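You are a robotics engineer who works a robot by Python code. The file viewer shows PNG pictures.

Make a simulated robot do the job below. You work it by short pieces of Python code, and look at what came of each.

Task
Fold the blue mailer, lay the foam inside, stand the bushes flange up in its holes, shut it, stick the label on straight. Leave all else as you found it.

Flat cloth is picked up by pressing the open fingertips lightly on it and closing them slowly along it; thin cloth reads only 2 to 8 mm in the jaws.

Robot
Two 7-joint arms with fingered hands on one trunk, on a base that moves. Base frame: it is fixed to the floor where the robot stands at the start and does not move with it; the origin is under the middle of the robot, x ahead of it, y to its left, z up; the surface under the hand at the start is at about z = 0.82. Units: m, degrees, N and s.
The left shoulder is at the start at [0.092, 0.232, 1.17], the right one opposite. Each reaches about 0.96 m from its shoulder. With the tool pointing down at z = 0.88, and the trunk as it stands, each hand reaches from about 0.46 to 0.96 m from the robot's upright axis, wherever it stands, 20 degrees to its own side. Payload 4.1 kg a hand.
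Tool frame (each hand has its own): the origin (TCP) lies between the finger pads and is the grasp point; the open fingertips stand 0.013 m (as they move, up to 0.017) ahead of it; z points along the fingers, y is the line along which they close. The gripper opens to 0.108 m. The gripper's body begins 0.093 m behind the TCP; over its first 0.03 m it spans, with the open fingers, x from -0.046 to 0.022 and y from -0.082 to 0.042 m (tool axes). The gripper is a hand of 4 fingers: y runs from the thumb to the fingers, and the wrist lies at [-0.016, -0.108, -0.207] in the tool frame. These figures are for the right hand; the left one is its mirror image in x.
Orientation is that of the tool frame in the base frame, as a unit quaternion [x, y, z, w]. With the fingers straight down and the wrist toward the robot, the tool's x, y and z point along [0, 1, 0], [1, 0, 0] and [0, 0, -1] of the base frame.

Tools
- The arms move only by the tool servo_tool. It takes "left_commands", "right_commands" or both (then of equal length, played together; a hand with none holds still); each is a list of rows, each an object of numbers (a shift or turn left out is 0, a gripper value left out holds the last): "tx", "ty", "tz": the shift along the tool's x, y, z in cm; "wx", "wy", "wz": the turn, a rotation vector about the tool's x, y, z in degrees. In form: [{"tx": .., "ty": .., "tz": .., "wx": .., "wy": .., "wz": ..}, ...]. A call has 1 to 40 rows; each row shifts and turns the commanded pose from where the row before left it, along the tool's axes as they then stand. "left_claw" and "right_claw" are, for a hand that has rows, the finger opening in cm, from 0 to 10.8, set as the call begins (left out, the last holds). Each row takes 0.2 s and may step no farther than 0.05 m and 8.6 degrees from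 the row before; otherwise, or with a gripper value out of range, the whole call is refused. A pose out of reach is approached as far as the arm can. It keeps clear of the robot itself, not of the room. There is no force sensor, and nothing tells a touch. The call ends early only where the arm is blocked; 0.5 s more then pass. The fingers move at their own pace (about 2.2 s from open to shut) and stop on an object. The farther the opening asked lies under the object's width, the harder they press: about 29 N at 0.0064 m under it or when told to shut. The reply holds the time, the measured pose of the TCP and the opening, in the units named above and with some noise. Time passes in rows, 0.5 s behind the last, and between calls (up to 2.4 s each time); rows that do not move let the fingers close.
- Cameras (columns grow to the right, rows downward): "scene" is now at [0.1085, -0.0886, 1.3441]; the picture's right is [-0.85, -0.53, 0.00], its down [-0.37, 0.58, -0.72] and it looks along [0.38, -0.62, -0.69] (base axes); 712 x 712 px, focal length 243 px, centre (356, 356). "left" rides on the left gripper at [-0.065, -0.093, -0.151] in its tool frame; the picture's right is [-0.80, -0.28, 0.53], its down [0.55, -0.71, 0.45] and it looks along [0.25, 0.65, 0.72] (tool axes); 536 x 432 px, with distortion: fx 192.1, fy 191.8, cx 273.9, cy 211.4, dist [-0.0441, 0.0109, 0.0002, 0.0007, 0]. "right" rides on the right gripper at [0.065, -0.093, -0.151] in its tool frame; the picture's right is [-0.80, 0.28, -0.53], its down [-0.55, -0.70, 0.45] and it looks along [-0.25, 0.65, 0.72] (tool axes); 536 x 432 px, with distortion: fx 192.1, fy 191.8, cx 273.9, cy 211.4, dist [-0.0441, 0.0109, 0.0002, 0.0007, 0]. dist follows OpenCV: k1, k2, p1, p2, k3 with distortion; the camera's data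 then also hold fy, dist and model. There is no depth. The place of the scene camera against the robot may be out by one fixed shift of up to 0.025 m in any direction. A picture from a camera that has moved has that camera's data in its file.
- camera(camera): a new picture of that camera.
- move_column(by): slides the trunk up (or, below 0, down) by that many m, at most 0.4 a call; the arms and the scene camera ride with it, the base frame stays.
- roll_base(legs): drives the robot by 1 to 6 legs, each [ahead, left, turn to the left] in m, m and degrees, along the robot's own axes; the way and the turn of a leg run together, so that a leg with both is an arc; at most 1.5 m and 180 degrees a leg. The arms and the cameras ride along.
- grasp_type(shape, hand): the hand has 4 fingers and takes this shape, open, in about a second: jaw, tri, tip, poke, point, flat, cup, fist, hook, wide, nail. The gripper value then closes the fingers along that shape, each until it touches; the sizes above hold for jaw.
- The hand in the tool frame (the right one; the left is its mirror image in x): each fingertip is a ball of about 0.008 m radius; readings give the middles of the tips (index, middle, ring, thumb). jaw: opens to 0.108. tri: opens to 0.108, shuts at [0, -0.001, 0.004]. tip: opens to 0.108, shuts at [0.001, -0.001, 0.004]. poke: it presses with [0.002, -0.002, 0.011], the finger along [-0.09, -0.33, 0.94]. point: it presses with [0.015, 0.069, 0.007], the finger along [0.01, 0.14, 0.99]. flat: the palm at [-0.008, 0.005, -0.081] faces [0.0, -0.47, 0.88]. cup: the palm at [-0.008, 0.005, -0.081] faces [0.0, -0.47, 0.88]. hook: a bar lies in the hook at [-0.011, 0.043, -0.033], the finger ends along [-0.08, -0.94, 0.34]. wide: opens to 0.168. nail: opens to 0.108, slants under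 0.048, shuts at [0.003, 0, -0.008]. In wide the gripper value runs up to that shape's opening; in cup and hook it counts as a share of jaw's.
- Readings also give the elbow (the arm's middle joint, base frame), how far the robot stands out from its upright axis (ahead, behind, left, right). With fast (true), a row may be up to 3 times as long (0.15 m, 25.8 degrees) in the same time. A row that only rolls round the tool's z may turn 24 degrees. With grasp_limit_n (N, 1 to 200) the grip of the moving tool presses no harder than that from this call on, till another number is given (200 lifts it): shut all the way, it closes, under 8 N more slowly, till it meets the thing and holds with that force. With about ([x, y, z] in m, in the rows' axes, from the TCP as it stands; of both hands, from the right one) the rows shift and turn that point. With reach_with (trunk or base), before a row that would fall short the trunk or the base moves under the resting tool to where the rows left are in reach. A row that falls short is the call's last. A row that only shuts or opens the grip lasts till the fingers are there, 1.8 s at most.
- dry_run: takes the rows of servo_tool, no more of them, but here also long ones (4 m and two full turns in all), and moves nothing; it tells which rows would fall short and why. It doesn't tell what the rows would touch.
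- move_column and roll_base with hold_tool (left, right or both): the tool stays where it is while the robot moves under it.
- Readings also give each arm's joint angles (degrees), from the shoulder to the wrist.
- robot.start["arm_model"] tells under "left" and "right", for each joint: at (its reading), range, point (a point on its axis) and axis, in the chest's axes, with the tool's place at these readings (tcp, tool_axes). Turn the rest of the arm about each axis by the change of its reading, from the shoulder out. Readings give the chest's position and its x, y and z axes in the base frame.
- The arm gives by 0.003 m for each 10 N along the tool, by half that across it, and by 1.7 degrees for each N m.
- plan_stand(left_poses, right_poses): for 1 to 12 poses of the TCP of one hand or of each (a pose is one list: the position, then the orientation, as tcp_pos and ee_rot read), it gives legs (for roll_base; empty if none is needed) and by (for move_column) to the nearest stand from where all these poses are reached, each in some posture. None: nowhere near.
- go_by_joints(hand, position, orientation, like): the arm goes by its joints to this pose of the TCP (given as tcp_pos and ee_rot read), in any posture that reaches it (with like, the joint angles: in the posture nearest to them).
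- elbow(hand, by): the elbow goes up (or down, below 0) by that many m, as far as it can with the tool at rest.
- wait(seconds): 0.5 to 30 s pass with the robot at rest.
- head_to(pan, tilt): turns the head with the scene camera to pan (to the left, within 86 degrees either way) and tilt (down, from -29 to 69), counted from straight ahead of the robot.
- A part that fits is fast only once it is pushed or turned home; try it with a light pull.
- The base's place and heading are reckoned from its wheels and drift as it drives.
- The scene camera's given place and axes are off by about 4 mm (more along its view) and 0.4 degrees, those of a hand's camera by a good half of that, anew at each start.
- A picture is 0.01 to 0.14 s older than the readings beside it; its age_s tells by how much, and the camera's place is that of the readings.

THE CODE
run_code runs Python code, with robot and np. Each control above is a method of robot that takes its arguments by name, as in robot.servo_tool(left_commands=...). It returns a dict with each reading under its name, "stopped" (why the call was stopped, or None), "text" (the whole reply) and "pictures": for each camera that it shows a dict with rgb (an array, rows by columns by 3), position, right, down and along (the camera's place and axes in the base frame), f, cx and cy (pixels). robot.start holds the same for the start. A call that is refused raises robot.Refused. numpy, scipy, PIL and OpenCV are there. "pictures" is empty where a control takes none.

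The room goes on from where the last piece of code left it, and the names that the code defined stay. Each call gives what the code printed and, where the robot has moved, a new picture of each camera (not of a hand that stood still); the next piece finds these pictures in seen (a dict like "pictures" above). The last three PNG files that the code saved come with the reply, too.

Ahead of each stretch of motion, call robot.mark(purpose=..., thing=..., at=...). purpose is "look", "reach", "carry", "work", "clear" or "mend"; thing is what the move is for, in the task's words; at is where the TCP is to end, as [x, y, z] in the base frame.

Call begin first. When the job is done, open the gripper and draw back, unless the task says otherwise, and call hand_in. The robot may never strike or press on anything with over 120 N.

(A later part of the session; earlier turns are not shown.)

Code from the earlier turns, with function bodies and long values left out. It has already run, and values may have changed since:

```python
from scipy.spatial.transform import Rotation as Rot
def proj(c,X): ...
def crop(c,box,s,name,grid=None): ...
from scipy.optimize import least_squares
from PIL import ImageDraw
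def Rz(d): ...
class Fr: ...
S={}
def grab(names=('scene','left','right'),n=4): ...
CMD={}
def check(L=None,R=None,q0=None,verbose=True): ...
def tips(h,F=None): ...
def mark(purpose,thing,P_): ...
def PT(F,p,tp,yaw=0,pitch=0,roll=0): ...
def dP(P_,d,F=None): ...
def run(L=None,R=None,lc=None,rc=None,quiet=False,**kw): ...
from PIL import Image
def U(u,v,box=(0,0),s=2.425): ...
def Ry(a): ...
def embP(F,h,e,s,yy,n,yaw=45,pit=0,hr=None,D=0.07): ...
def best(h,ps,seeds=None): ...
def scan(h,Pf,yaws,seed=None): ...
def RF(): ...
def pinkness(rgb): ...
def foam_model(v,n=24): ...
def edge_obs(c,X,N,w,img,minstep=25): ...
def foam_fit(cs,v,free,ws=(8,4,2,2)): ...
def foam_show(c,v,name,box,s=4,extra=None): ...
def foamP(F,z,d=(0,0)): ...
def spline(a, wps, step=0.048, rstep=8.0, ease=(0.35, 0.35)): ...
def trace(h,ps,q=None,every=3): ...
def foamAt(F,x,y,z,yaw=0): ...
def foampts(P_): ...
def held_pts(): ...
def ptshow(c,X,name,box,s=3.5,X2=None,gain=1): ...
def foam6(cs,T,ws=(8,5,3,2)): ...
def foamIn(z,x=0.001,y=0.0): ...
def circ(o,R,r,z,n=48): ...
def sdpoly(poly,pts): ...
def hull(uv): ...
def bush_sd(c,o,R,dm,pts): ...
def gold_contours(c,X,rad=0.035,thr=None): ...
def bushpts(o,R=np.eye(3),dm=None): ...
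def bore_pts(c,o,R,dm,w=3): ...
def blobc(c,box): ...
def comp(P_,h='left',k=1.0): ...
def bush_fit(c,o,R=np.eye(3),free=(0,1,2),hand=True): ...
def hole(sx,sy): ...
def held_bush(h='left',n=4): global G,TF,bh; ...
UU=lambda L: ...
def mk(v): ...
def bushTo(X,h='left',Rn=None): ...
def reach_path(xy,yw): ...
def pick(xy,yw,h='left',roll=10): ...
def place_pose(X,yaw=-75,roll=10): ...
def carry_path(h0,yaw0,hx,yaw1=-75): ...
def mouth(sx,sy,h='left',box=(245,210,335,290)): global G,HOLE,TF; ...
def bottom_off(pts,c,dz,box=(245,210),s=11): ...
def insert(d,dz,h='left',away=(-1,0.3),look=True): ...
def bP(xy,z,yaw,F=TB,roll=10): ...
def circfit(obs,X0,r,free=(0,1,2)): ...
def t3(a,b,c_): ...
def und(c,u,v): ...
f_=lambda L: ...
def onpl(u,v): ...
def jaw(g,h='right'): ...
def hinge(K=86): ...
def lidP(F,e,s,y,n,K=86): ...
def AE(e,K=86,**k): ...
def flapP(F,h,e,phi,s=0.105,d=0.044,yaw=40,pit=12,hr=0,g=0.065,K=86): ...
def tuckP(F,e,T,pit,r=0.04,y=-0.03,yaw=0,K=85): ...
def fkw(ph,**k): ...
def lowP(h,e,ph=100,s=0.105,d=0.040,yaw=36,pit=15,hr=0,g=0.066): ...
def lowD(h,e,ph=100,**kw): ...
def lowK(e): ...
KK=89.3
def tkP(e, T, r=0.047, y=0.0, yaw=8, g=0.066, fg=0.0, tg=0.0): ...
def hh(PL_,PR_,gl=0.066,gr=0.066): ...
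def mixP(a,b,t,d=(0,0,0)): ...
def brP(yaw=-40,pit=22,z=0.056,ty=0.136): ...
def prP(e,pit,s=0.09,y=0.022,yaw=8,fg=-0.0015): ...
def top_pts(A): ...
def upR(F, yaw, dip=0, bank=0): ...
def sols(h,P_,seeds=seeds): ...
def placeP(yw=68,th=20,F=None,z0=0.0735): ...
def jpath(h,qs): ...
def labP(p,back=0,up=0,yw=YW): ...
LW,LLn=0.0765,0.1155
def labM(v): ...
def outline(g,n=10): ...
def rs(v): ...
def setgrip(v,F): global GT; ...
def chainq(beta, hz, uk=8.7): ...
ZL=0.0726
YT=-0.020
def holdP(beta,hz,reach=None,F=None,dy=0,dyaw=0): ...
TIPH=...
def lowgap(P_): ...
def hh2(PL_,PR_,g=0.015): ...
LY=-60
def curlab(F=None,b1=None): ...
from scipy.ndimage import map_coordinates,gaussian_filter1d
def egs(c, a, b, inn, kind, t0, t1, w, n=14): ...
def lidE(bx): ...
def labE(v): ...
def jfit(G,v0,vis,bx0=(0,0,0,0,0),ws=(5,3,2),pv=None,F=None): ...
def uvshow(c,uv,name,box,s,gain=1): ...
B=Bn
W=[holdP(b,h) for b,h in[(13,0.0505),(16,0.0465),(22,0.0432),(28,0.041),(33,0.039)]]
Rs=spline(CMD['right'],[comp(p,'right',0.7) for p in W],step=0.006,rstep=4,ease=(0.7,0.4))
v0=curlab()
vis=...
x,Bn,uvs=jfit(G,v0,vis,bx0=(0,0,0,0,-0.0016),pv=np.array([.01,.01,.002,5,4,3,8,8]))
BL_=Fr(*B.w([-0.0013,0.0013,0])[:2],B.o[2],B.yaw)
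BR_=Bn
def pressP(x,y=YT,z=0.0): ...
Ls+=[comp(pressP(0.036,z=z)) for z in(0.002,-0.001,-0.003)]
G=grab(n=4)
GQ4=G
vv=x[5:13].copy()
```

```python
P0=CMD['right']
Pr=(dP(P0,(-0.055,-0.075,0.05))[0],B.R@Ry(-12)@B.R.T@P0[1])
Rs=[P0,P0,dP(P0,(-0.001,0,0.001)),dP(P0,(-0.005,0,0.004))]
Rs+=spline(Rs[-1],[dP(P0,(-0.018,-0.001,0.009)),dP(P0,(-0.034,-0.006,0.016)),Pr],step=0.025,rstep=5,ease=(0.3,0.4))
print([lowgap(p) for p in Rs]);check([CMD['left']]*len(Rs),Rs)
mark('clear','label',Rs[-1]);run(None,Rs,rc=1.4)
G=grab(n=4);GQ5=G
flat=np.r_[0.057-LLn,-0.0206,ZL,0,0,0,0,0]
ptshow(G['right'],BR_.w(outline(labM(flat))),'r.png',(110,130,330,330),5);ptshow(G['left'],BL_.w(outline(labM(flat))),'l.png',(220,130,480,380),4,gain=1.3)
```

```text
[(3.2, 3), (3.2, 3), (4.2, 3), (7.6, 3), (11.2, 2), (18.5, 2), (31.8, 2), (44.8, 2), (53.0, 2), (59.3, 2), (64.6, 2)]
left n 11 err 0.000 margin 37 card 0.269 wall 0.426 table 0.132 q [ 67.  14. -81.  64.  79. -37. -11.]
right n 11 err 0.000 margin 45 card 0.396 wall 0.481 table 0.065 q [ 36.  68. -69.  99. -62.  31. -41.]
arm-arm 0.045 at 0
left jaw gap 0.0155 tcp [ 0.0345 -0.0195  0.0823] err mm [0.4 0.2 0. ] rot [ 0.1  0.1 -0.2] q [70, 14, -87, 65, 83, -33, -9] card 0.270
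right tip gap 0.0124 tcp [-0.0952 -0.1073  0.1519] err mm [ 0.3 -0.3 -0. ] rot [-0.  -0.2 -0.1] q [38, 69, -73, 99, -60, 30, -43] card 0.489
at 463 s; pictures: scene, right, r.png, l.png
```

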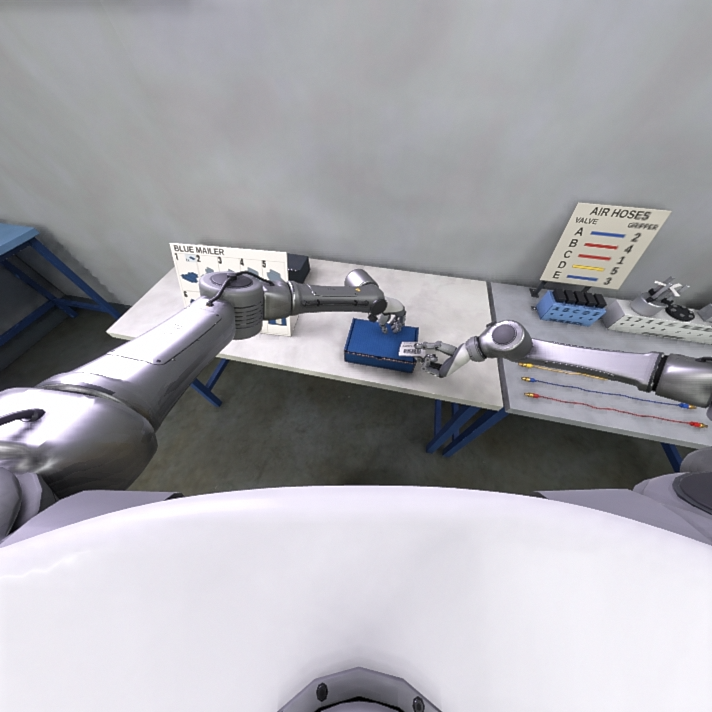

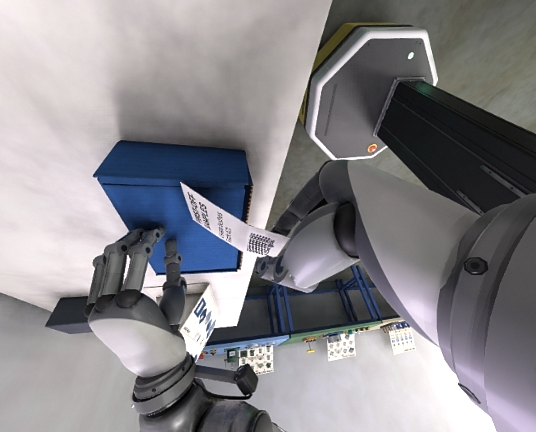

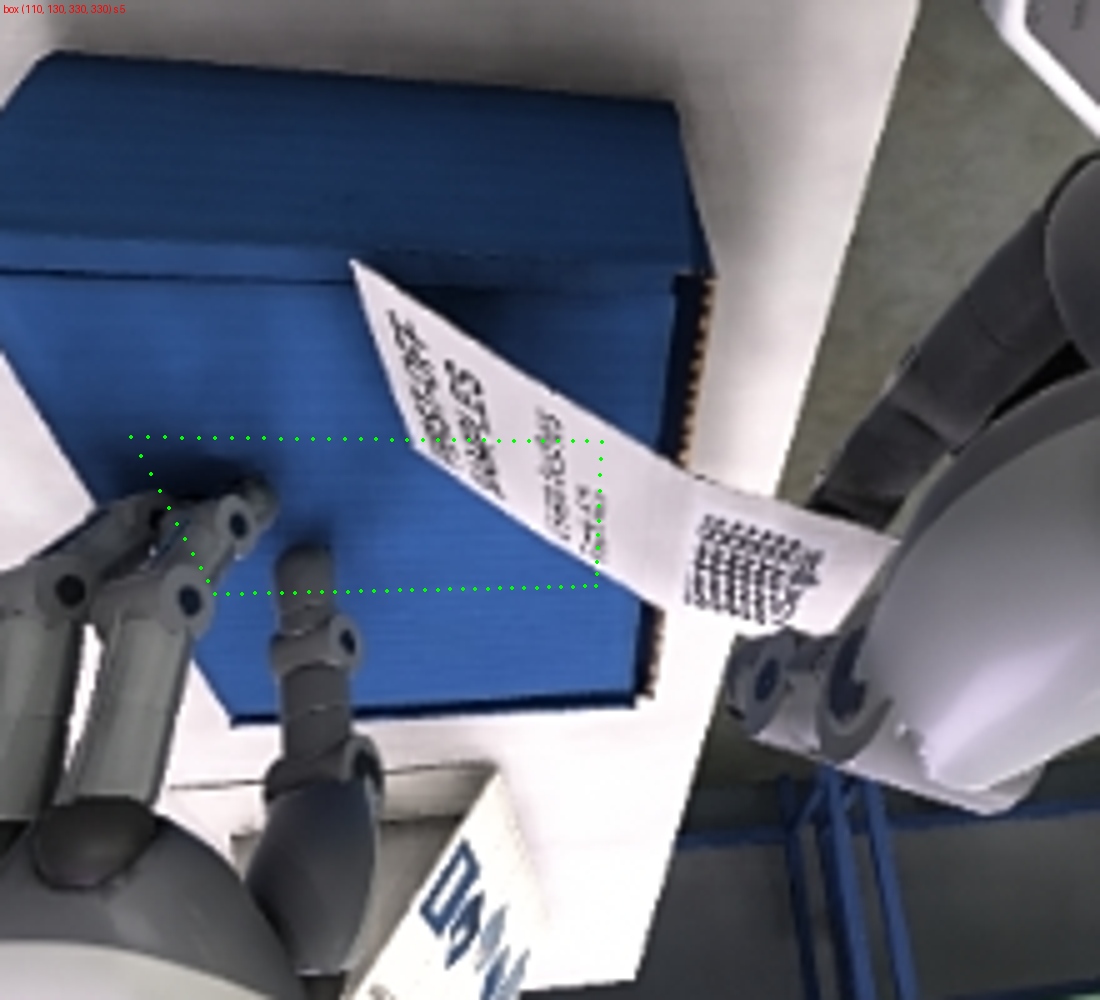

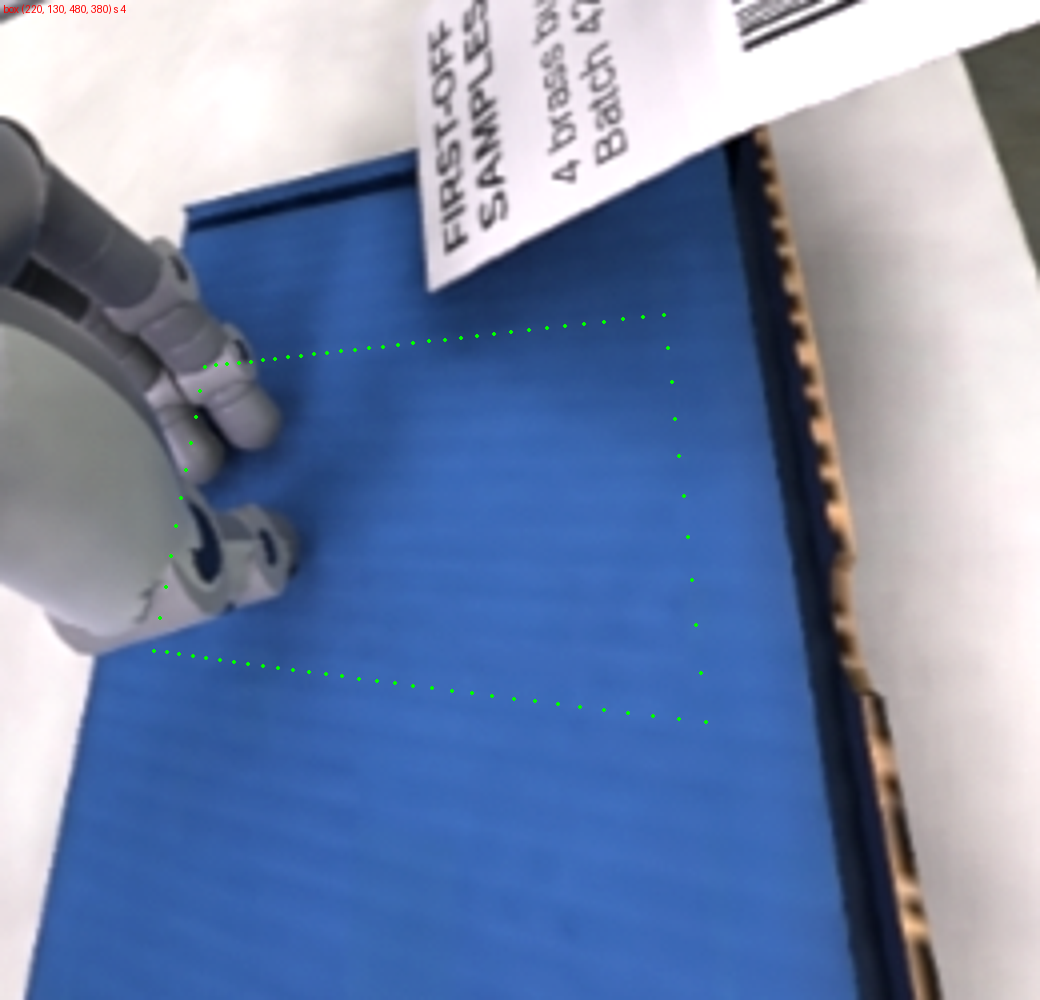

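```python
print(np.round(S['right_fingertips'],4),np.round(S['left_fingertips'],4),tips('left',BL_).round(4))
crop(G['left'],(300,0,536,220),5,'l.png');crop(G['right'],(220,200,320,300),10,'r.png')
def lidfit(c,F,vis,fix=None):
    x=np.array([0,0,0,0,-0.0016,0.])
    for w in(5,3,2):
        e=lidE(x[:5]);ob=[]
        for n,(t0,t1) in vis.items():
            o=egs(c,F.w(e[n][0]+[0,0,x[5]]),F.w(e[n][1]+[0,0,x[5]]),F.w([0,0,ZL]),e[n][2],t0,t1,w)
            if o: ob.append((n,*[np.array([a[i] for a in o]) for i in range(3)]))
        def rs(x):
            e=lidE(x[:5]);return np.r_[np.concatenate([((proj(c,F.w(e[n][0]+(e[n][1]-e[n][0])*t[:,None]+[0,0,x[5]]))-uv)*nr).sum(1) for n,t,uv,nr in ob]),(x[4]+0.0016)/0.0001,x[5]/0.0005]
        x=least_squares(rs,x,loss='soft_l1',f_scale=0.5,x_scale=[.001,.001,1,.001,.001,.001]).x
    return x.round(4)
for nm,g in(('Q4',GQ4),('Q5',GQ5)):
    print(nm,lidfit(g['left'],BL_,dict(rear=(0.02,0.4),sL=(0.02,0.3),sR=(0.05,0.4),front=(0.1,0.7))))
```

```text
[[ 0.0005  0.0146  0.0036]
 [-0.008  -0.0049 -0.0511]
 [-0.027  -0.0084 -0.0592]
 [ 0.0001 -0.0148  0.0034]] [[-0.0094  0.0153  0.004 ]
 [ 0.0086  0.0153  0.0043]
 [ 0.0266  0.0163  0.0014]
 [ 0.0011 -0.0158  0.0036]] [[ 0.0354 -0.0387  0.0783]
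 [ 0.0509 -0.0296  0.078 ]
 [ 0.067  -0.0215  0.0809]
 [ 0.0288 -0.0066  0.0787]]
Q4 [ 0.0006 -0.     -0.1208 -0.0094 -0.0016  0.0007]
Q5 [ 0.0001  0.     -0.0293 -0.0097 -0.0016 -0.0002]
at 463 s; pictures: l.png, r.png
```

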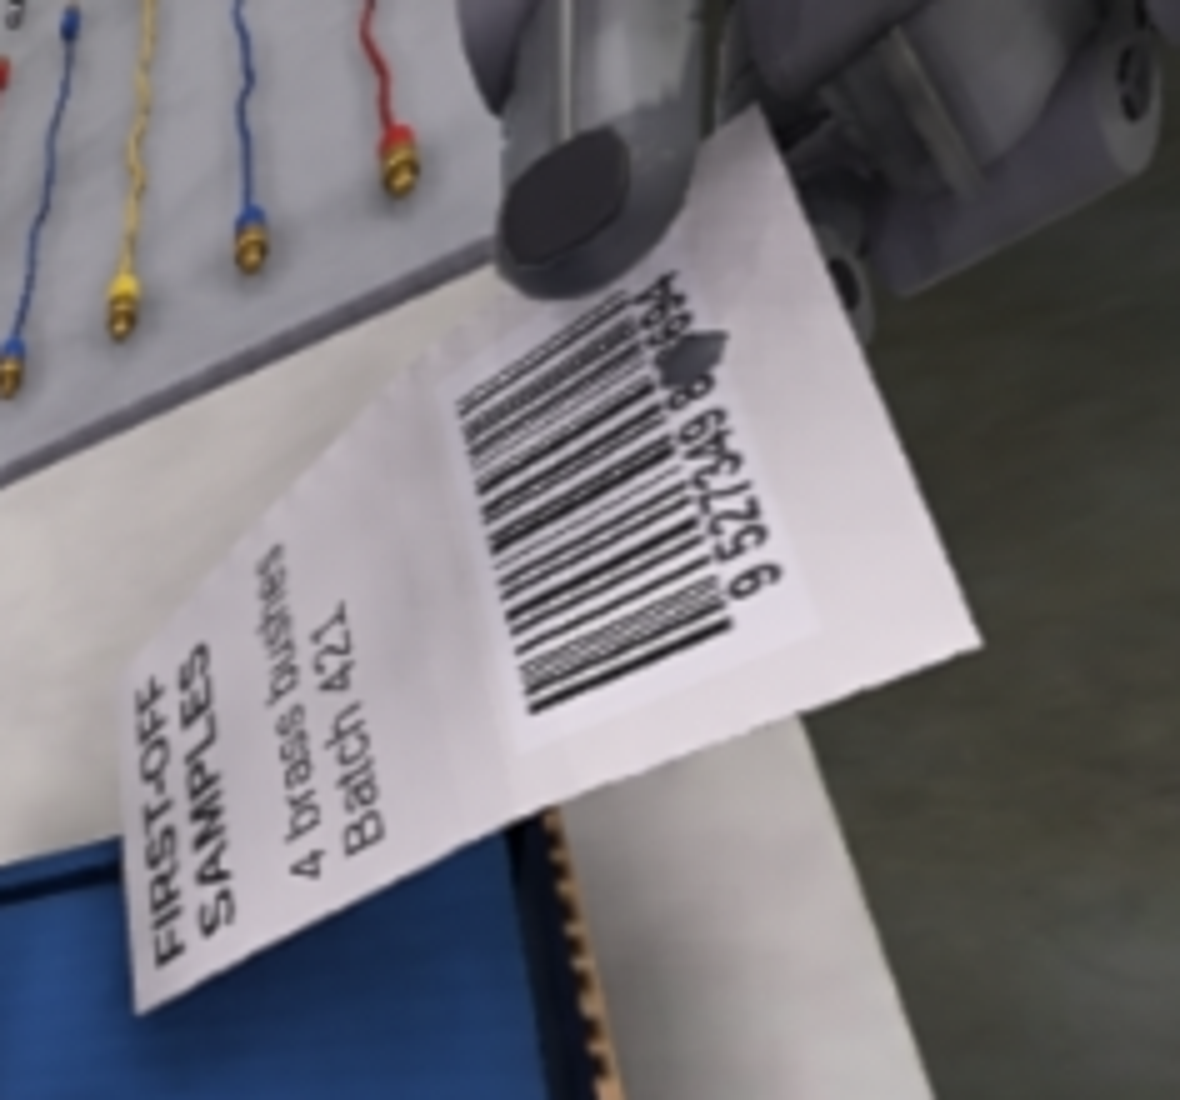

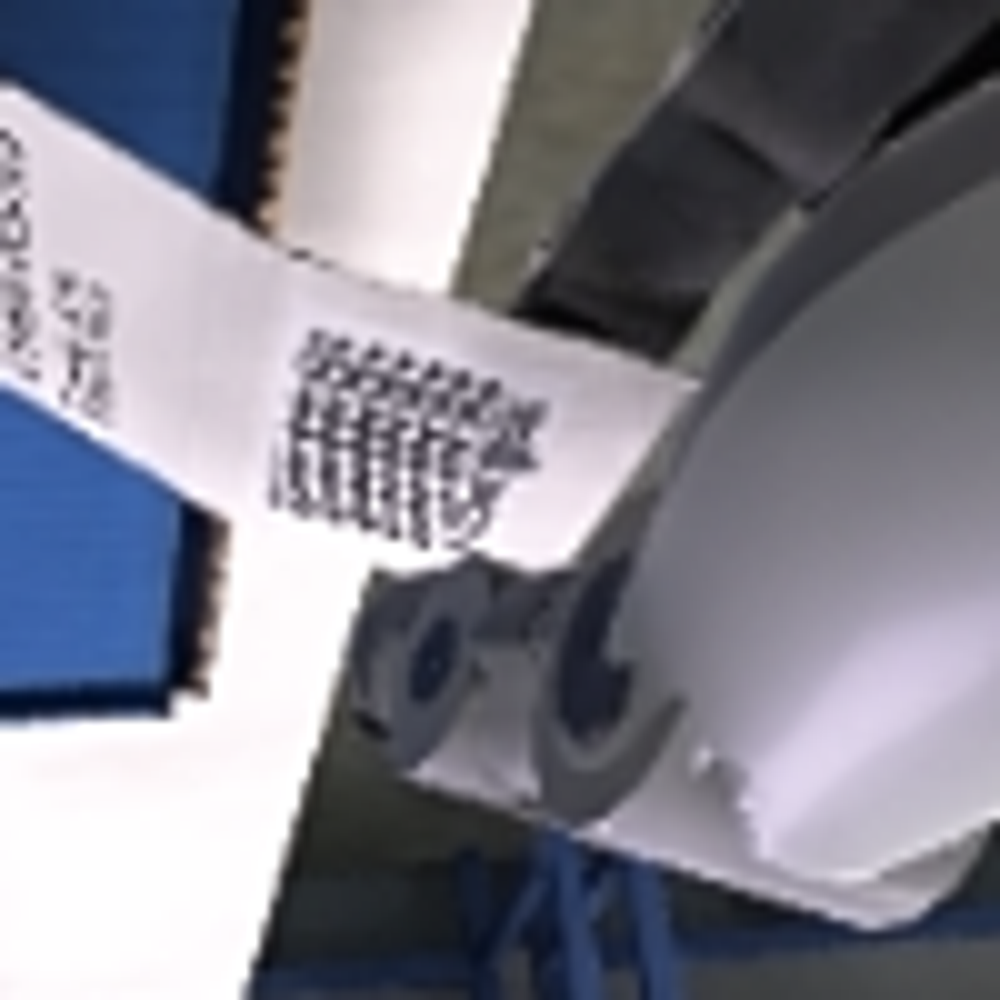

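```python
b1=(300,0);b2=(110,130)
ob=[('left',(0,0),U(755,101,b1,5)),('left',(0,1),U(984,646,b1,5)),('left',(3,1),U(137,1017,b1,5)),('left',(3,0),U(122,675,b1,5)),('left',(1,0),U(428,348,b1,5)),
    ('right',(3,0),U(351,259,b2,5)),('right',(3,1),U(416,452,b2,5)),('right',(0,0),U(898,541,b2,5)),('right',(1,0),U(678,473,b2,5))]
v0=curlab();print(v0.round(4))
def rs(v):
    g=labM(v[:8]);return np.r_[np.concatenate([(proj(G[k],B.w(g[ij]+(0 if k=='right' else v[8:11])))[0]-uv)*(0.4 if ij[0]==1 else 1) for k,ij,uv in ob]),(v[8:11]-[-0.003,0.001,0])*400,(v[7]-3.3)*0.3]
s=least_squares(rs,np.r_[v0+[0,0,-0.01,0,0,0,0,0],0,0,0],x_scale=[.001]*3+[1]*5+[.001]*3);v=s.x;print(v.round(4),np.abs(s.fun).round(1))
GT0=GT;setgrip(v,B);print('old',GT0[0].round(4),'new',GT[0].round(4),'rot in tool',np.degrees(Rot.from_matrix(GT[1]@GT0[1].T).as_rotvec()).round(1))
ix=np.array(S['right_fingertips'][0]);print('index in label frame: now',(GT[1].T@(ix-GT[0])).round(4),'before',(GT0[1].T@(np.array([0.0016,0.0014,0.004])-GT0[0])).round(4))
ptshow(G['left'],B.w(outline(labM(v))+v[8:11]),'l.png',(300,0,536,220),4.5);ptshow(G['right'],B.w(outline(labM(v))),'r.png',(160,160,320,290),6)
```

```text
[-0.1055 -0.0965  0.1604  0.2028 20.9063  0.0405 14.0979  3.4085]
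[ -0.1066  -0.0937   0.1458  -2.1823  16.9439 -11.6795  18.7603   3.6562  -0.0028  -0.001   -0.0007] [1.1 0.2 0.5 0.3 0.3 0.1 0.7 1.3 1.4 0.3 0.4 0.  0.  0.6 0.1 0.2 0.7 0.9 0.1 0.8 0.3 0.1]
old [-0.0161 -0.0039  0.0048] new [-0.0126  0.0098  0.0099] rot in tool [-8.5  3.5 -7.5]
index in label frame: now [ 0.0093 -0.0095 -0.0076] before [ 0.0156 -0.0078 -0.006 ]
at 463 s; pictures: l.png, r.png
```

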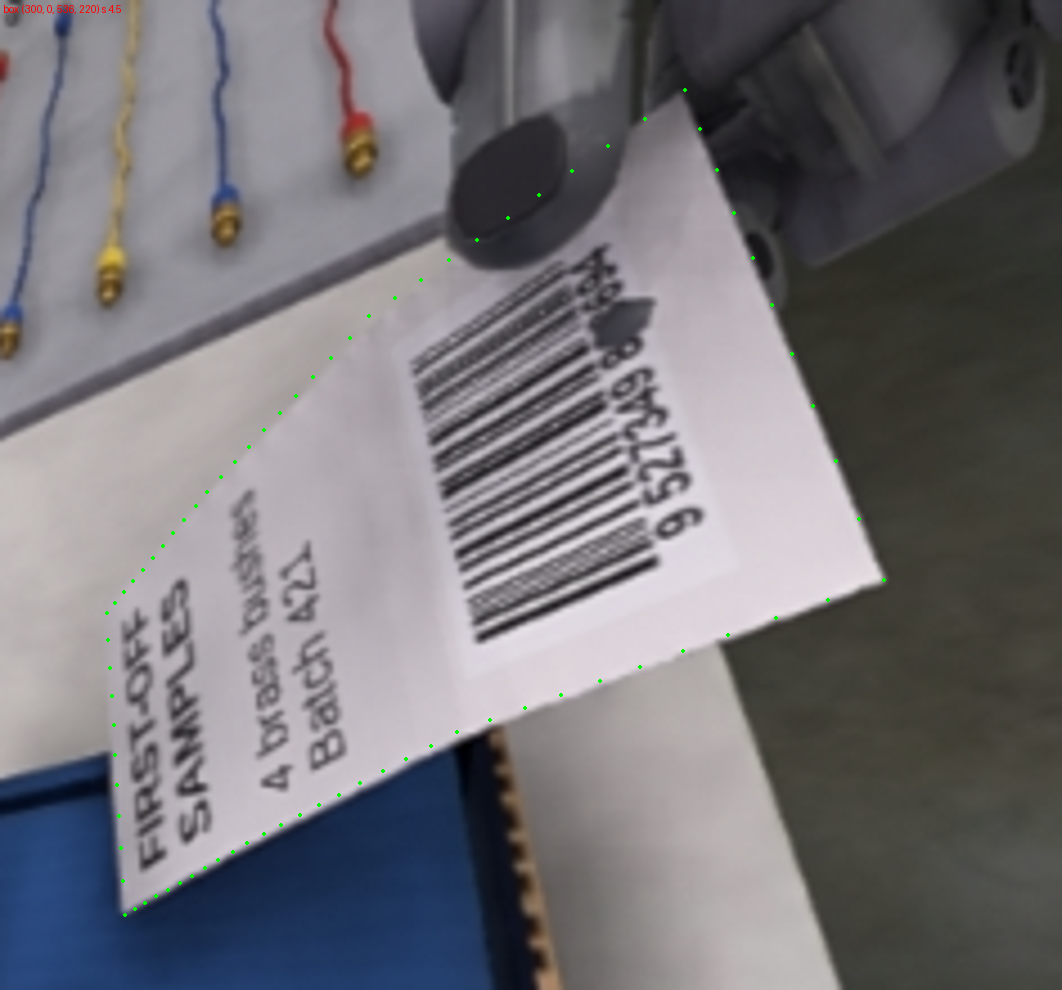

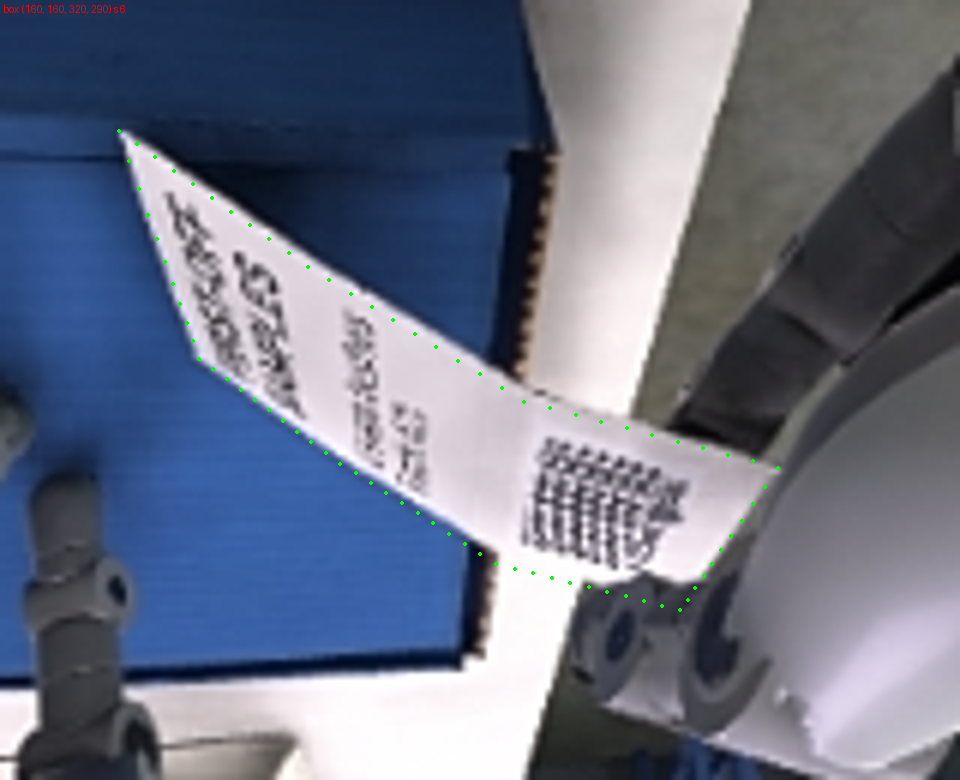

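```python
class TF:
    def __init__(s,F,tilt):
        h=np.array([0.0763,0,ZL]);s.R=F.R@Ry(tilt);s.o=F.w(h)-s.R@h;s.yaw=F.yaw
    def w(s,p): return s.o+np.asarray(p,float)@s.R.T
    def l(s,p): return (np.asarray(p,float)-s.o)@s.R
TILT=-3.6;A=AE(TILT,KK,T=88,dL=90,dR=90)
print(labM(v).round(3).tolist())
TIPH[0,:3]=[0.0005,0.0146,0.0036];TIPH[1,:3]=[0.003,0.024,-0.014];TIPH[2,:3]=[0.006,0.035,-0.038];TIPH[3,:3]=[0.009,0.034,-0.061];TIPH[8,:3]=[0,-0.0148,0.0034];TIPH[9,1]=-0.027
LFR=TF(BR_,TILT)
for beta,hz in[(12,0.062),(16,0.056),(22,0.052),(28,0.049),(34,0.046),(40,0.044),(46,0.042),(52,0.040)]:
    P=holdP(beta,hz,F=LFR);print(beta,hz,np.round(chainq(beta,hz),4),B.l(P[0]).round(4),lowgap(P),[(q.round().tolist(),int(mg),c[2]) for q,mg,c in sols('right',P,[S['right_joint angles']])])
```

```text
[[[-0.106, -0.131, 0.153], [-0.107, -0.056, 0.138]], [[-0.069, -0.133, 0.142], [-0.071, -0.058, 0.127]], [[-0.038, -0.136, 0.12], [-0.039, -0.061, 0.105]], [[-0.008, -0.14, 0.096], [-0.01, -0.065, 0.081]]]
12 0.062 [27.3211 31.0479  0.1048  0.0165] [-0.0373 -0.0347  0.1317] (10.7, 4) [([31.0, 52.0, -61.0, 85.0, -54.0, 29.0, -62.0], 59, np.float64(0.059))]
16 0.056 [30.7992 34.389   0.1018  0.0039] [-0.0337 -0.0348  0.1252] (6.4, 4) [([32.0, 51.0, -62.0, 82.0, -52.0, 32.0, -60.0], 61, np.float64(0.056))]
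22 0.052 [29.2862 29.1351  0.1029  0.    ] [-0.0341 -0.0348  0.12  ] (4.8, 4) [([33.0, 51.0, -63.0, 80.0, -49.0, 35.0, -57.0], 63, np.float64(0.057))]
28 0.049 [26.1606 21.2456  0.1044 -0.    ] [-0.0351 -0.0348  0.1157] (4.5, 4) [([35.0, 51.0, -65.0, 78.0, -47.0, 39.0, -54.0], 65, np.float64(0.059))]
34 0.046 [23.3798 13.815   0.1046 -0.    ] [-0.035  -0.0348  0.1115] (4.7, 4) [([36.0, 50.0, -66.0, 76.0, -45.0, 43.0, -50.0], 68, np.float64(0.061))]
40 0.044 [21.4557  7.7174  0.1035  0.    ] [-0.0337 -0.0348  0.1084] (6.1, 4) [([38.0, 49.0, -67.0, 73.0, -42.0, 48.0, -47.0], 67, np.float64(0.064))]
46 0.042 [19.7148  1.9617  0.1015  0.    ] [-0.0317 -0.0348  0.1053] (7.6, 4) [([39.0, 48.0, -68.0, 70.0, -40.0, 52.0, -45.0], 62, np.float64(0.068))]
52 0.04 [18.1315 -3.4541  0.0987  0.    ] [-0.0291 -0.0348  0.1023] (9.2, 4) [([41.0, 46.0, -70.0, 66.0, -37.0, 57.0, -42.0], 58, np.float64(0.072))]
at 463 s; pictures: none, as the robot has not moved
```

```python
Ph=holdP(15,0.062,F=LFR);print(chainq(15,0.062))
Rs=spline(CMD['right'],[dP(mixP(CMD['right'],Ph,0.45),(0,0,0.014)),Ph],step=0.02,rstep=4,ease=(0.4,0.3))
Lh=dP(pressP(0.042),(0.004,0.045,0.04))
Ls=spline(CMD['left'],[dP(CMD['left'],(0.001,0.004,0.018)),Lh],step=0.025,ease=(0.5,0.4))
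def labat(P_,F):
    R=F.R.T@P_[1]@GT[1];e=Rot.from_matrix(R).as_euler('ZYX',degrees=True);a2,a3,_,_=chainq(e[1],1);return labM(np.r_[F.l(P_[0]+P_[1]@GT[0]),e,a2-e[1]+3,a3-a2])
print([labat(p,B)[3].round(3).tolist() for p in Rs]);check(Ls,Rs)
mark('mend','label',Ph);run(Ls,Rs)
G=grab(n=6);GQ6=G
v0=curlab(LFR);print(v0.round(4))
vis={'right':dict(rear=(0.2,0.95),sR=(0.05,0.95),lb=(0.05,0.95),r2=(0.1,0.9),r1=(0.1,0.9),r0=(0.55,0.9),l2=(0.1,0.9),l1=(0.5,0.9)),
     'left':dict(rear=(0.02,0.2),sL=(0.05,0.95),sR=(0.05,0.4),front=(0.02,0.7),lb=(0.05,0.7),lf=(0.45,0.95),r2=(0.1,0.9),r1=(0.1,0.9),l0=(0.1,0.9),l1=(0.1,0.9),l2=(0.1,0.9))}
v0=curlab(B)
x,Bn,uvs=jfit(G,v0,vis,bx0=(0,0,0,-0.009,-0.0016),pv=np.array([.01,.01,.003,5,4,4,5,2]))
uvshow(G['right'],uvs['right'],'r.png',(120,80,380,330),4);uvshow(G['left'],uvs['left'],'l.png',(250,110,500,410),3.6,1.3)
```

```text
(np.float64(29.934062569262252), np.float64(33.55899196986277), np.float64(0.1026349621483618), np.float64(0.011541232595429551))
[[[-0.001, -0.132, 0.099], [-0.002, -0.056, 0.086]], [[0.01, -0.118, 0.102], [0.009, -0.043, 0.091]], [[0.024, -0.101, 0.102], [0.023, -0.025, 0.095]], [[0.037, -0.085, 0.098], [0.037, -0.008, 0.093]], [[0.047, -0.071, 0.09], [0.047, 0.005, 0.088]], [[0.054, -0.063, 0.083], [0.054, 0.013, 0.083]], [[0.058, -0.058, 0.079], [0.058, 0.018, 0.079]]]
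left n 4 err 0.000 margin 39 card 0.237 wall 0.417 table 0.147 q [ 71.  21. -82.  70.  86. -38. -13.]
right n 7 err 0.000 margin 46 card 0.401 wall 0.504 table 0.061 q [ 32.  52. -62.  84. -52.  30. -61.]
arm-arm 0.076 at 6
left jaw gap 0.0155 tcp [0.0449 0.0265 0.1243] err mm [ 0.2  0.2 -0.3] rot [0.1 0.1 0.2] q [73, 21, -85, 70, 87, -36, -12] card 0.237
right tip gap 0.0123 tcp [-0.0357 -0.0345  0.13  ] err mm [-0.8  0.3 -1.3] rot [-0.1 -0.2 -0.2] q [32, 52, -62, 84, -52, 30, -61] card 0.401
[-0.0456 -0.0198  0.1333  0.207  14.84   -0.1053 14.9554  3.6305]
{'r:rear': (14, -0.1), 'r:sR': (14, -0.1), 'r:lb': (14, -0.0), 'r:r2': (8, 0.1), 'r:r1': (8, 0.1), 'r:r0': (8, -0.0), 'r:l2': (8, -0.1), 'r:l1': (8, 0.2), 'l:rear': (14, 0.1), 'l:sL': (14, -0.2), 'l:sR': (14, -0.1), 'l:front': (14, 0.0), 'l:lb': (14, 0.1), 'l:lf': (14, 0.1), 'l:r2': (8, 0.1), 'l:r1': (8, 0.1), 'l:l0': (8, 0.0), 'l:l1': (8, -0.0), 'l:l2': (8, 0.1)}
box [ 0.0013 -0.002  -0.0254 -0.0002 -0.0017] cam [-0.003   0.0025 -0.0003  0.2684 -0.0482  0.1084] 
label yaw rel -0.26 angles [14.2 -1.1 16.4  3.6] 
far [[0.0546, -0.0604, 0.0767], [0.0545, 0.0161, 0.0753]] near [[-0.0477, -0.0595, 0.1274], [-0.0478, 0.017, 0.126]]
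at 465 s; pictures: scene, right, left, r.png, l.png
```

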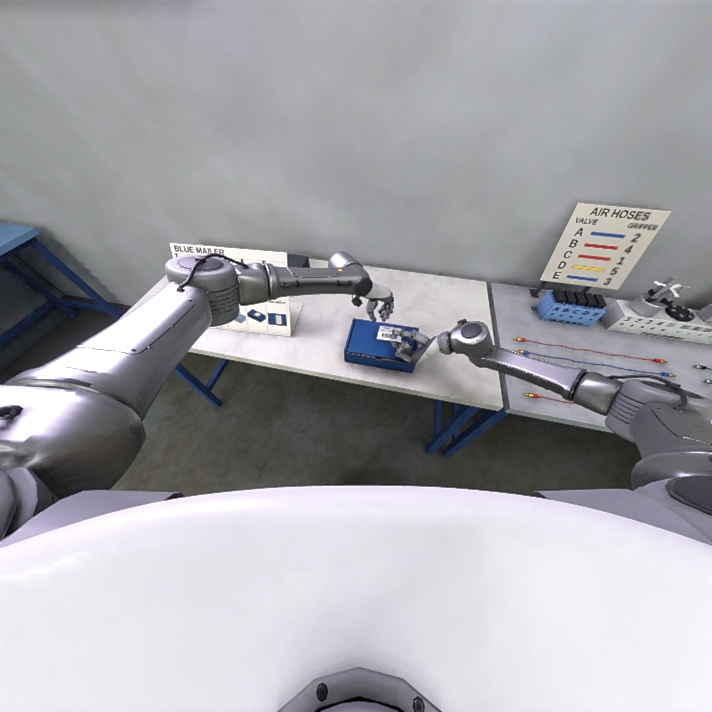

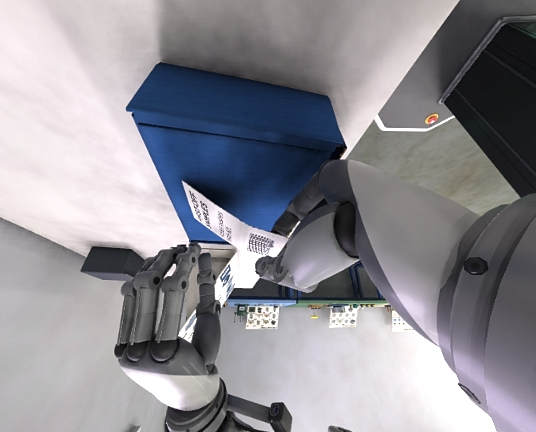

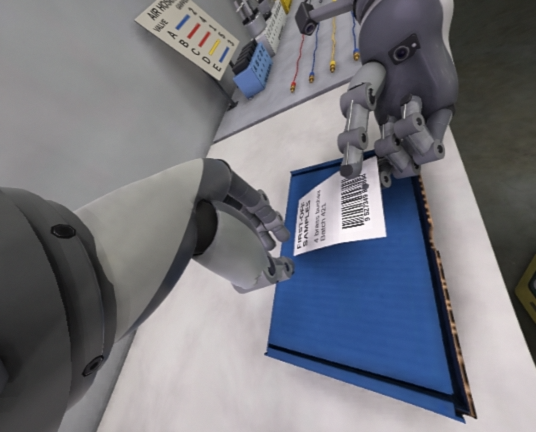

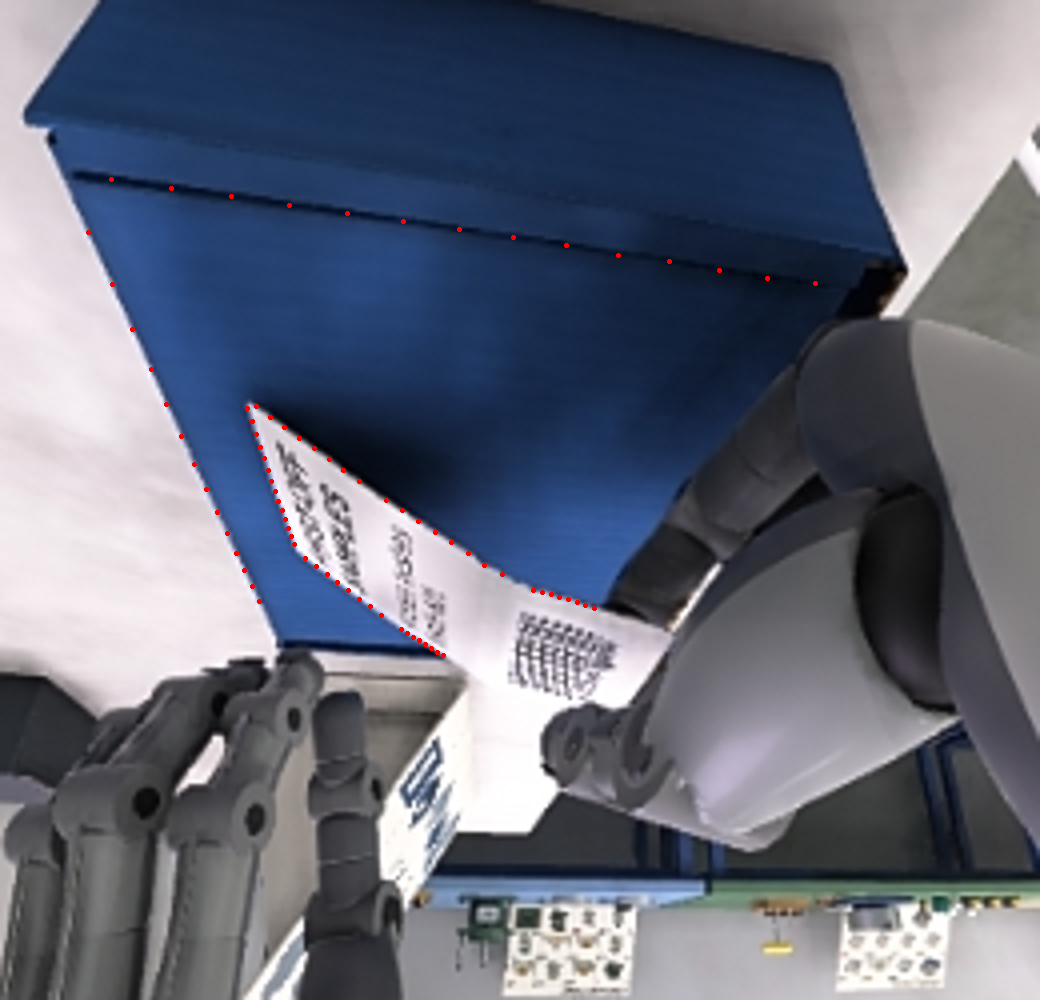

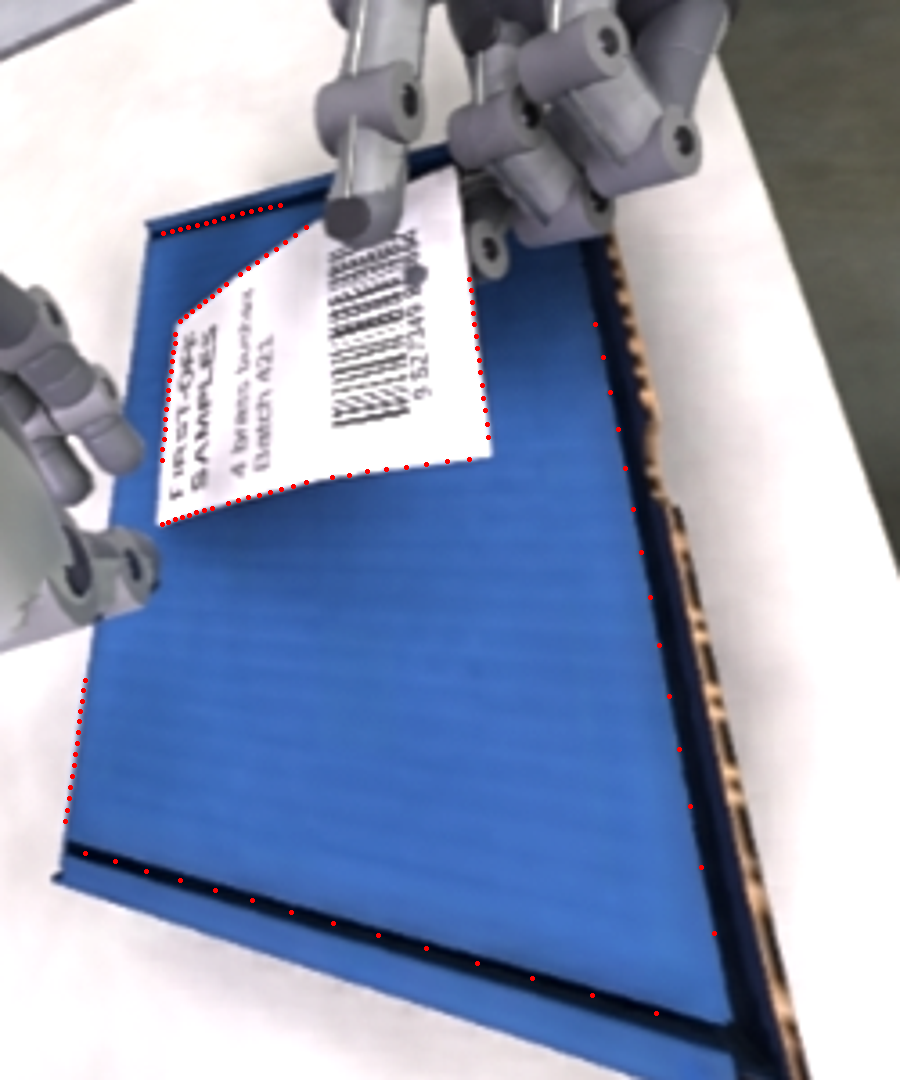

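```python
cam=lambda g,k:g[k]
for nm,g,box in(('a',GQ5,(200,160,270,280)),('b',GQ6,(300,120,360,180))):
    pl=np.vstack([np.linspace([-0.0742,0.1,ZL-0.001+dz],[-0.0742,-0.11,ZL-0.001+dz],25) for dz in(0,)]);pl2=pl+[0,0,-0.009]
    ptshow(g['right'],Bn.w(pl),nm+'.png',box,9 if nm=='a' else 15,X2=Bn.w(pl2),gain=1.8)
print(Bn.l(GQ5['right']['position']),Bn.l(GQ6['right']['position']))
crop(dict(rgb=np.clip(GQ6['scene']['rgb']*1.5,0,255).astype(np.uint8)),(335,310,425,380),12,'s.png')
```

```text
[-0.0529 -0.2659  0.2421] [-0.0022 -0.209   0.1907]
at 465 s; pictures: a.png, b.png, s.png
```

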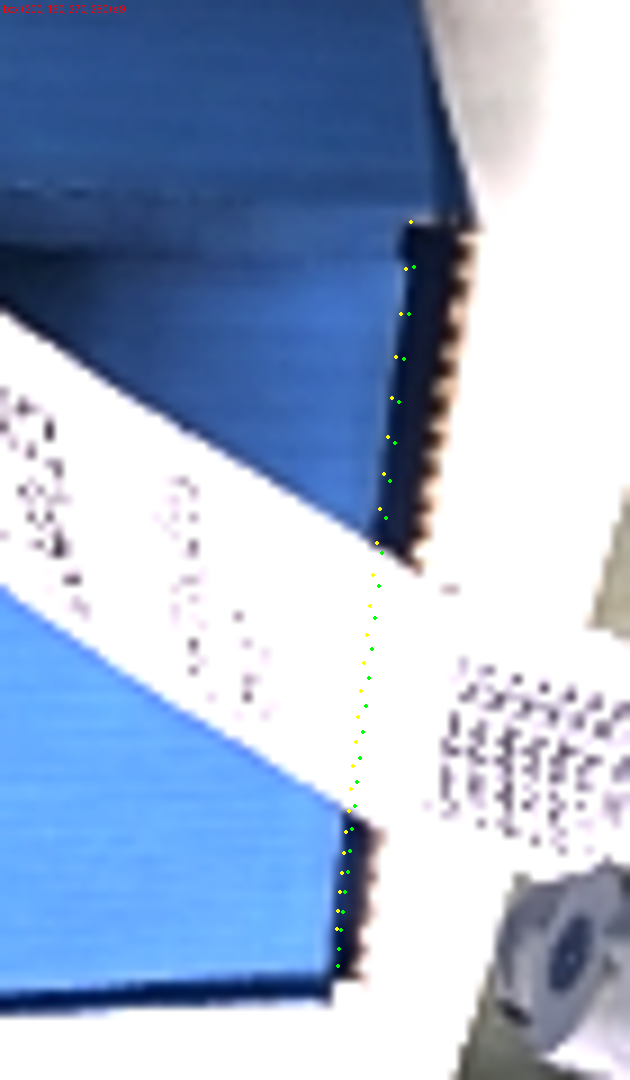

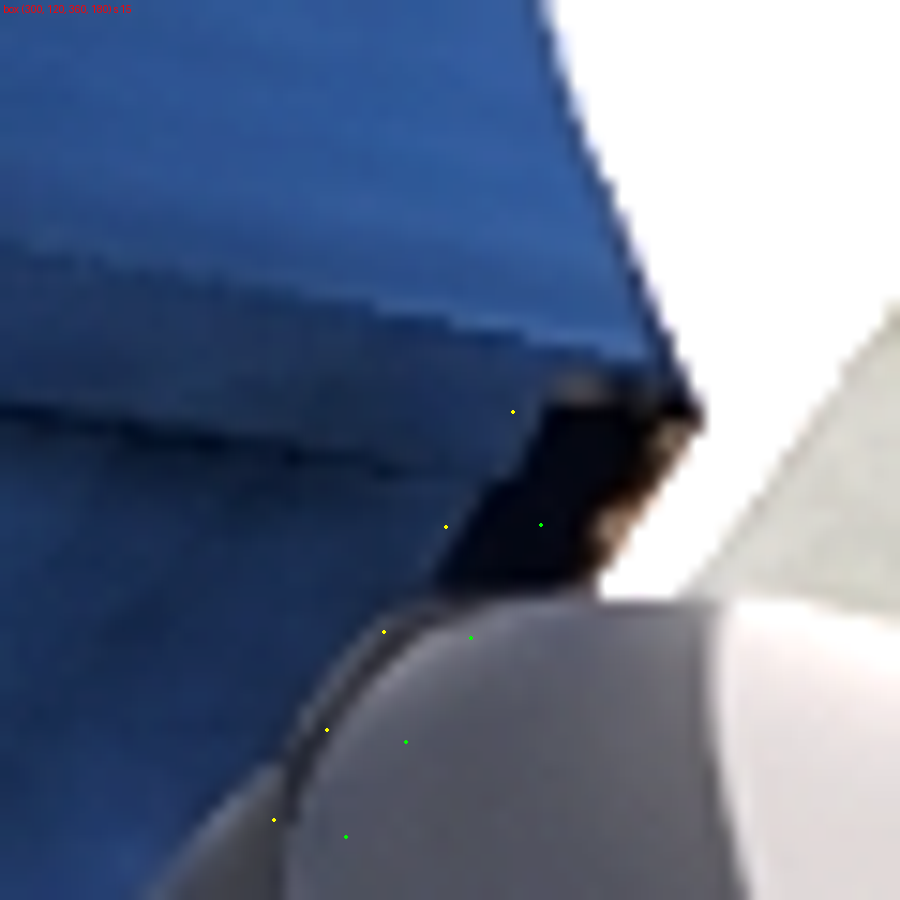

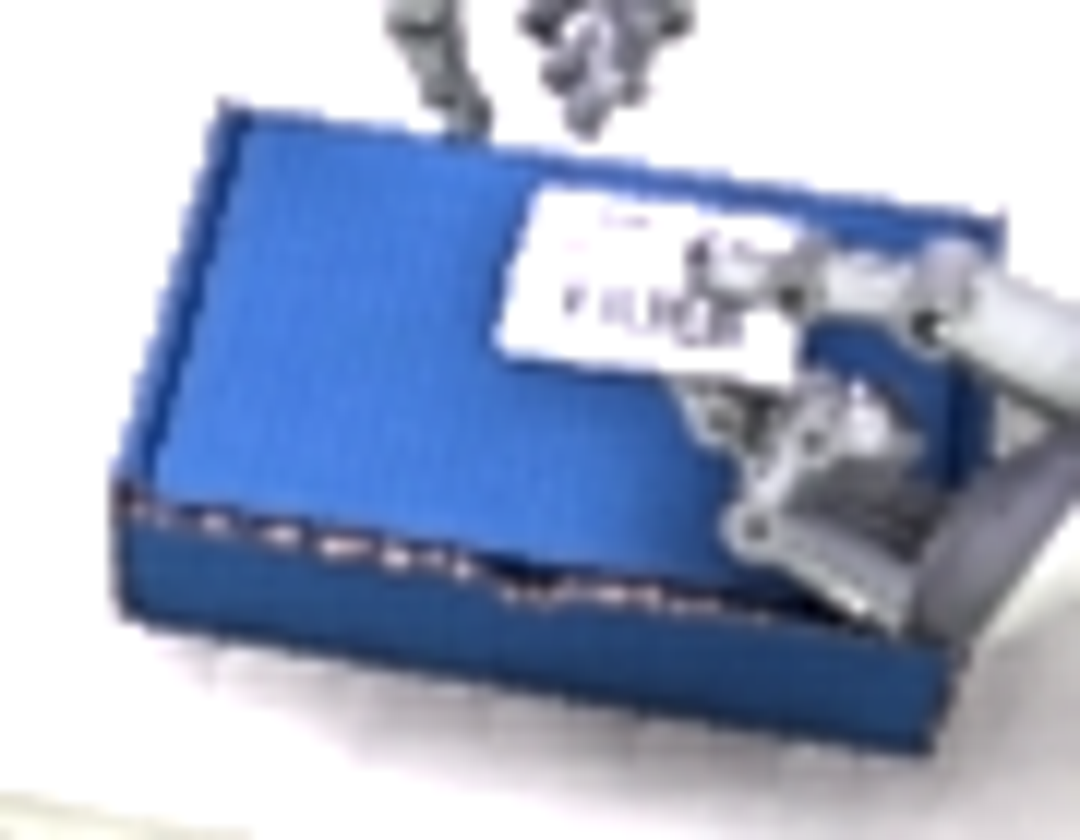

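```python
setgrip(x[5:13],B);TILT=-2.5;A=AE(TILT,KK,T=88,dL=90,dR=90);BR_=Bn;LFR=TF(BR_,TILT);XF=0.059
bh=[(17,0.0545),(22,0.051),(28,0.048),(34,0.045),(40,0.0425),(45,0.0405)]
W=[holdP(b,h,F=LFR) for b,h in bh]
for (b,h),p in zip(bh,W): print(b,h,np.round(chainq(b,h),4),B.l(p[0]).round(4),lowgap(p))
Rs=spline(CMD['right'],[comp(p,'right',0.5) for p in W],step=0.006,rstep=4.5,ease=(0.7,0.4));print(len(Rs),hh2(CMD['left'],Rs[-1]),hh2(pressP(0.036,z=-0.005),Rs[-1]))
check([CMD['left']]*len(Rs),Rs)
mark('mend','label',Rs[-1]);run(None,Rs)
G=grab(n=6);GQ7=G
v0=curlab(B);v1=curlab(LFR);v0[6:8]=np.diff([v1[4],*chainq(v1[4],v1[2]-ZL)[:2]]);print(v0.round(4))
vis={'right':dict(rear=(0.2,0.95),sR=(0.05,0.6),lb=(0.05,0.95),r2=(0.1,0.9),r1=(0.1,0.9),r0=(0.55,0.9),l2=(0.1,0.9),l1=(0.5,0.9)),
     'left':dict(rear=(0.02,0.2),sL=(0.05,0.95),sR=(0.05,0.4),front=(0.02,0.7),lb=(0.05,0.7),lf=(0.45,0.95),r2=(0.1,0.9),l0=(0.1,0.9),l1=(0.1,0.9),l2=(0.1,0.9))}
x,Bn,uvs=jfit(G,v0,vis,bx0=(0.002,-0.002,0,-0.006,-0.0016),pv=np.array([.01,.01,.002,5,4,3,8,8]))
uvshow(G['right'],uvs['right'],'r.png',(90,110,380,340),4);uvshow(G['left'],uvs['left'],'l.png',(250,110,500,410),3.6,1.3)
```

```text
17 0.0545 [31.6616 35.2155  0.101   0.0008] [-0.0322 -0.0333  0.1249] (4.8, 4)
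22 0.051 [28.6174 28.1063  0.1035  0.    ] [-0.0343 -0.0333  0.1203] (3.3, 4)
28 0.048 [25.5266 20.2643  0.1049 -0.    ] [-0.0354 -0.0333  0.1161] (2.9, 4)
34 0.045 [22.7644 12.8674  0.105  -0.    ] [-0.0353 -0.0333  0.1119] (3.0, 4)
40 0.0425 [20.5417  6.328   0.1038  0.    ] [-0.0342 -0.0333  0.1083] (4.0, 4)
45 0.0405 [18.8745  1.223   0.1021  0.    ] [-0.0326 -0.0333  0.1054] (4.9, 4)
9 (0.06, 10, 8) (0.036, 24, 8)
left n 9 err 0.000 margin 44 card 0.237 wall 0.415 table 0.174 q [ 70.  21. -80.  70.  84. -39. -13.]
right n 9 err 0.000 margin 62 card 0.396 wall 0.475 table 0.056 q [ 38.  48. -67.  71. -40.  50. -47.]
arm-arm 0.073 at 0
left jaw gap 0.0155 tcp [0.045  0.0264 0.1242] err mm [ 0.3  0.1 -0.4] rot [0.1 0.1 0.2] q [73, 21, -85, 70, 87, -36, -12] card 0.237
right tip gap 0.0135 tcp [-0.0317 -0.0328  0.107 ] err mm [0.5 0.6 0.9] rot [ 0.1 -0.2 -0.3] q [38, 48, -67, 71, -40, 50, -48] card 0.396
[ -0.0427  -0.0215   0.1094   0.2095  42.1777   0.1835 -24.8626 -17.018 ]
{'r:rear': (14, 0.0), 'r:sR': (14, 0.0), 'r:lb': (14, -0.0), 'r:r2': (8, 0.1), 'r:r1': (8, -0.0), 'r:r0': (8, 0.1), 'r:l2': (8, 0.0), 'r:l1': (8, 0.0), 'l:rear': (14, 0.0), 'l:sL': (14, -0.2), 'l:sR': (14, -0.1), 'l:front': (14, -0.0), 'l:lb': (14, 0.1), 'l:lf': (14, -0.0), 'l:r2': (8, 0.2), 'l:l0': (8, -0.0), 'l:l1': (8, 0.1), 'l:l2': (8, 0.1)}
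box [ 0.0009  0.0005 -0.0673 -0.0002 -0.0017] cam [-0.0028  0.0001 -0.0005  0.1421 -0.306   0.1292] 
label yaw rel -1.83 angles [ 37.4  -0.3 -19.4 -14.8] 
far [[0.0576, -0.0607, 0.0718], [0.0598, 0.0158, 0.0715]] near [[-0.048, -0.0575, 0.1093], [-0.0458, 0.019, 0.109]]
at 467 s; pictures: scene, right, r.png, l.png
```

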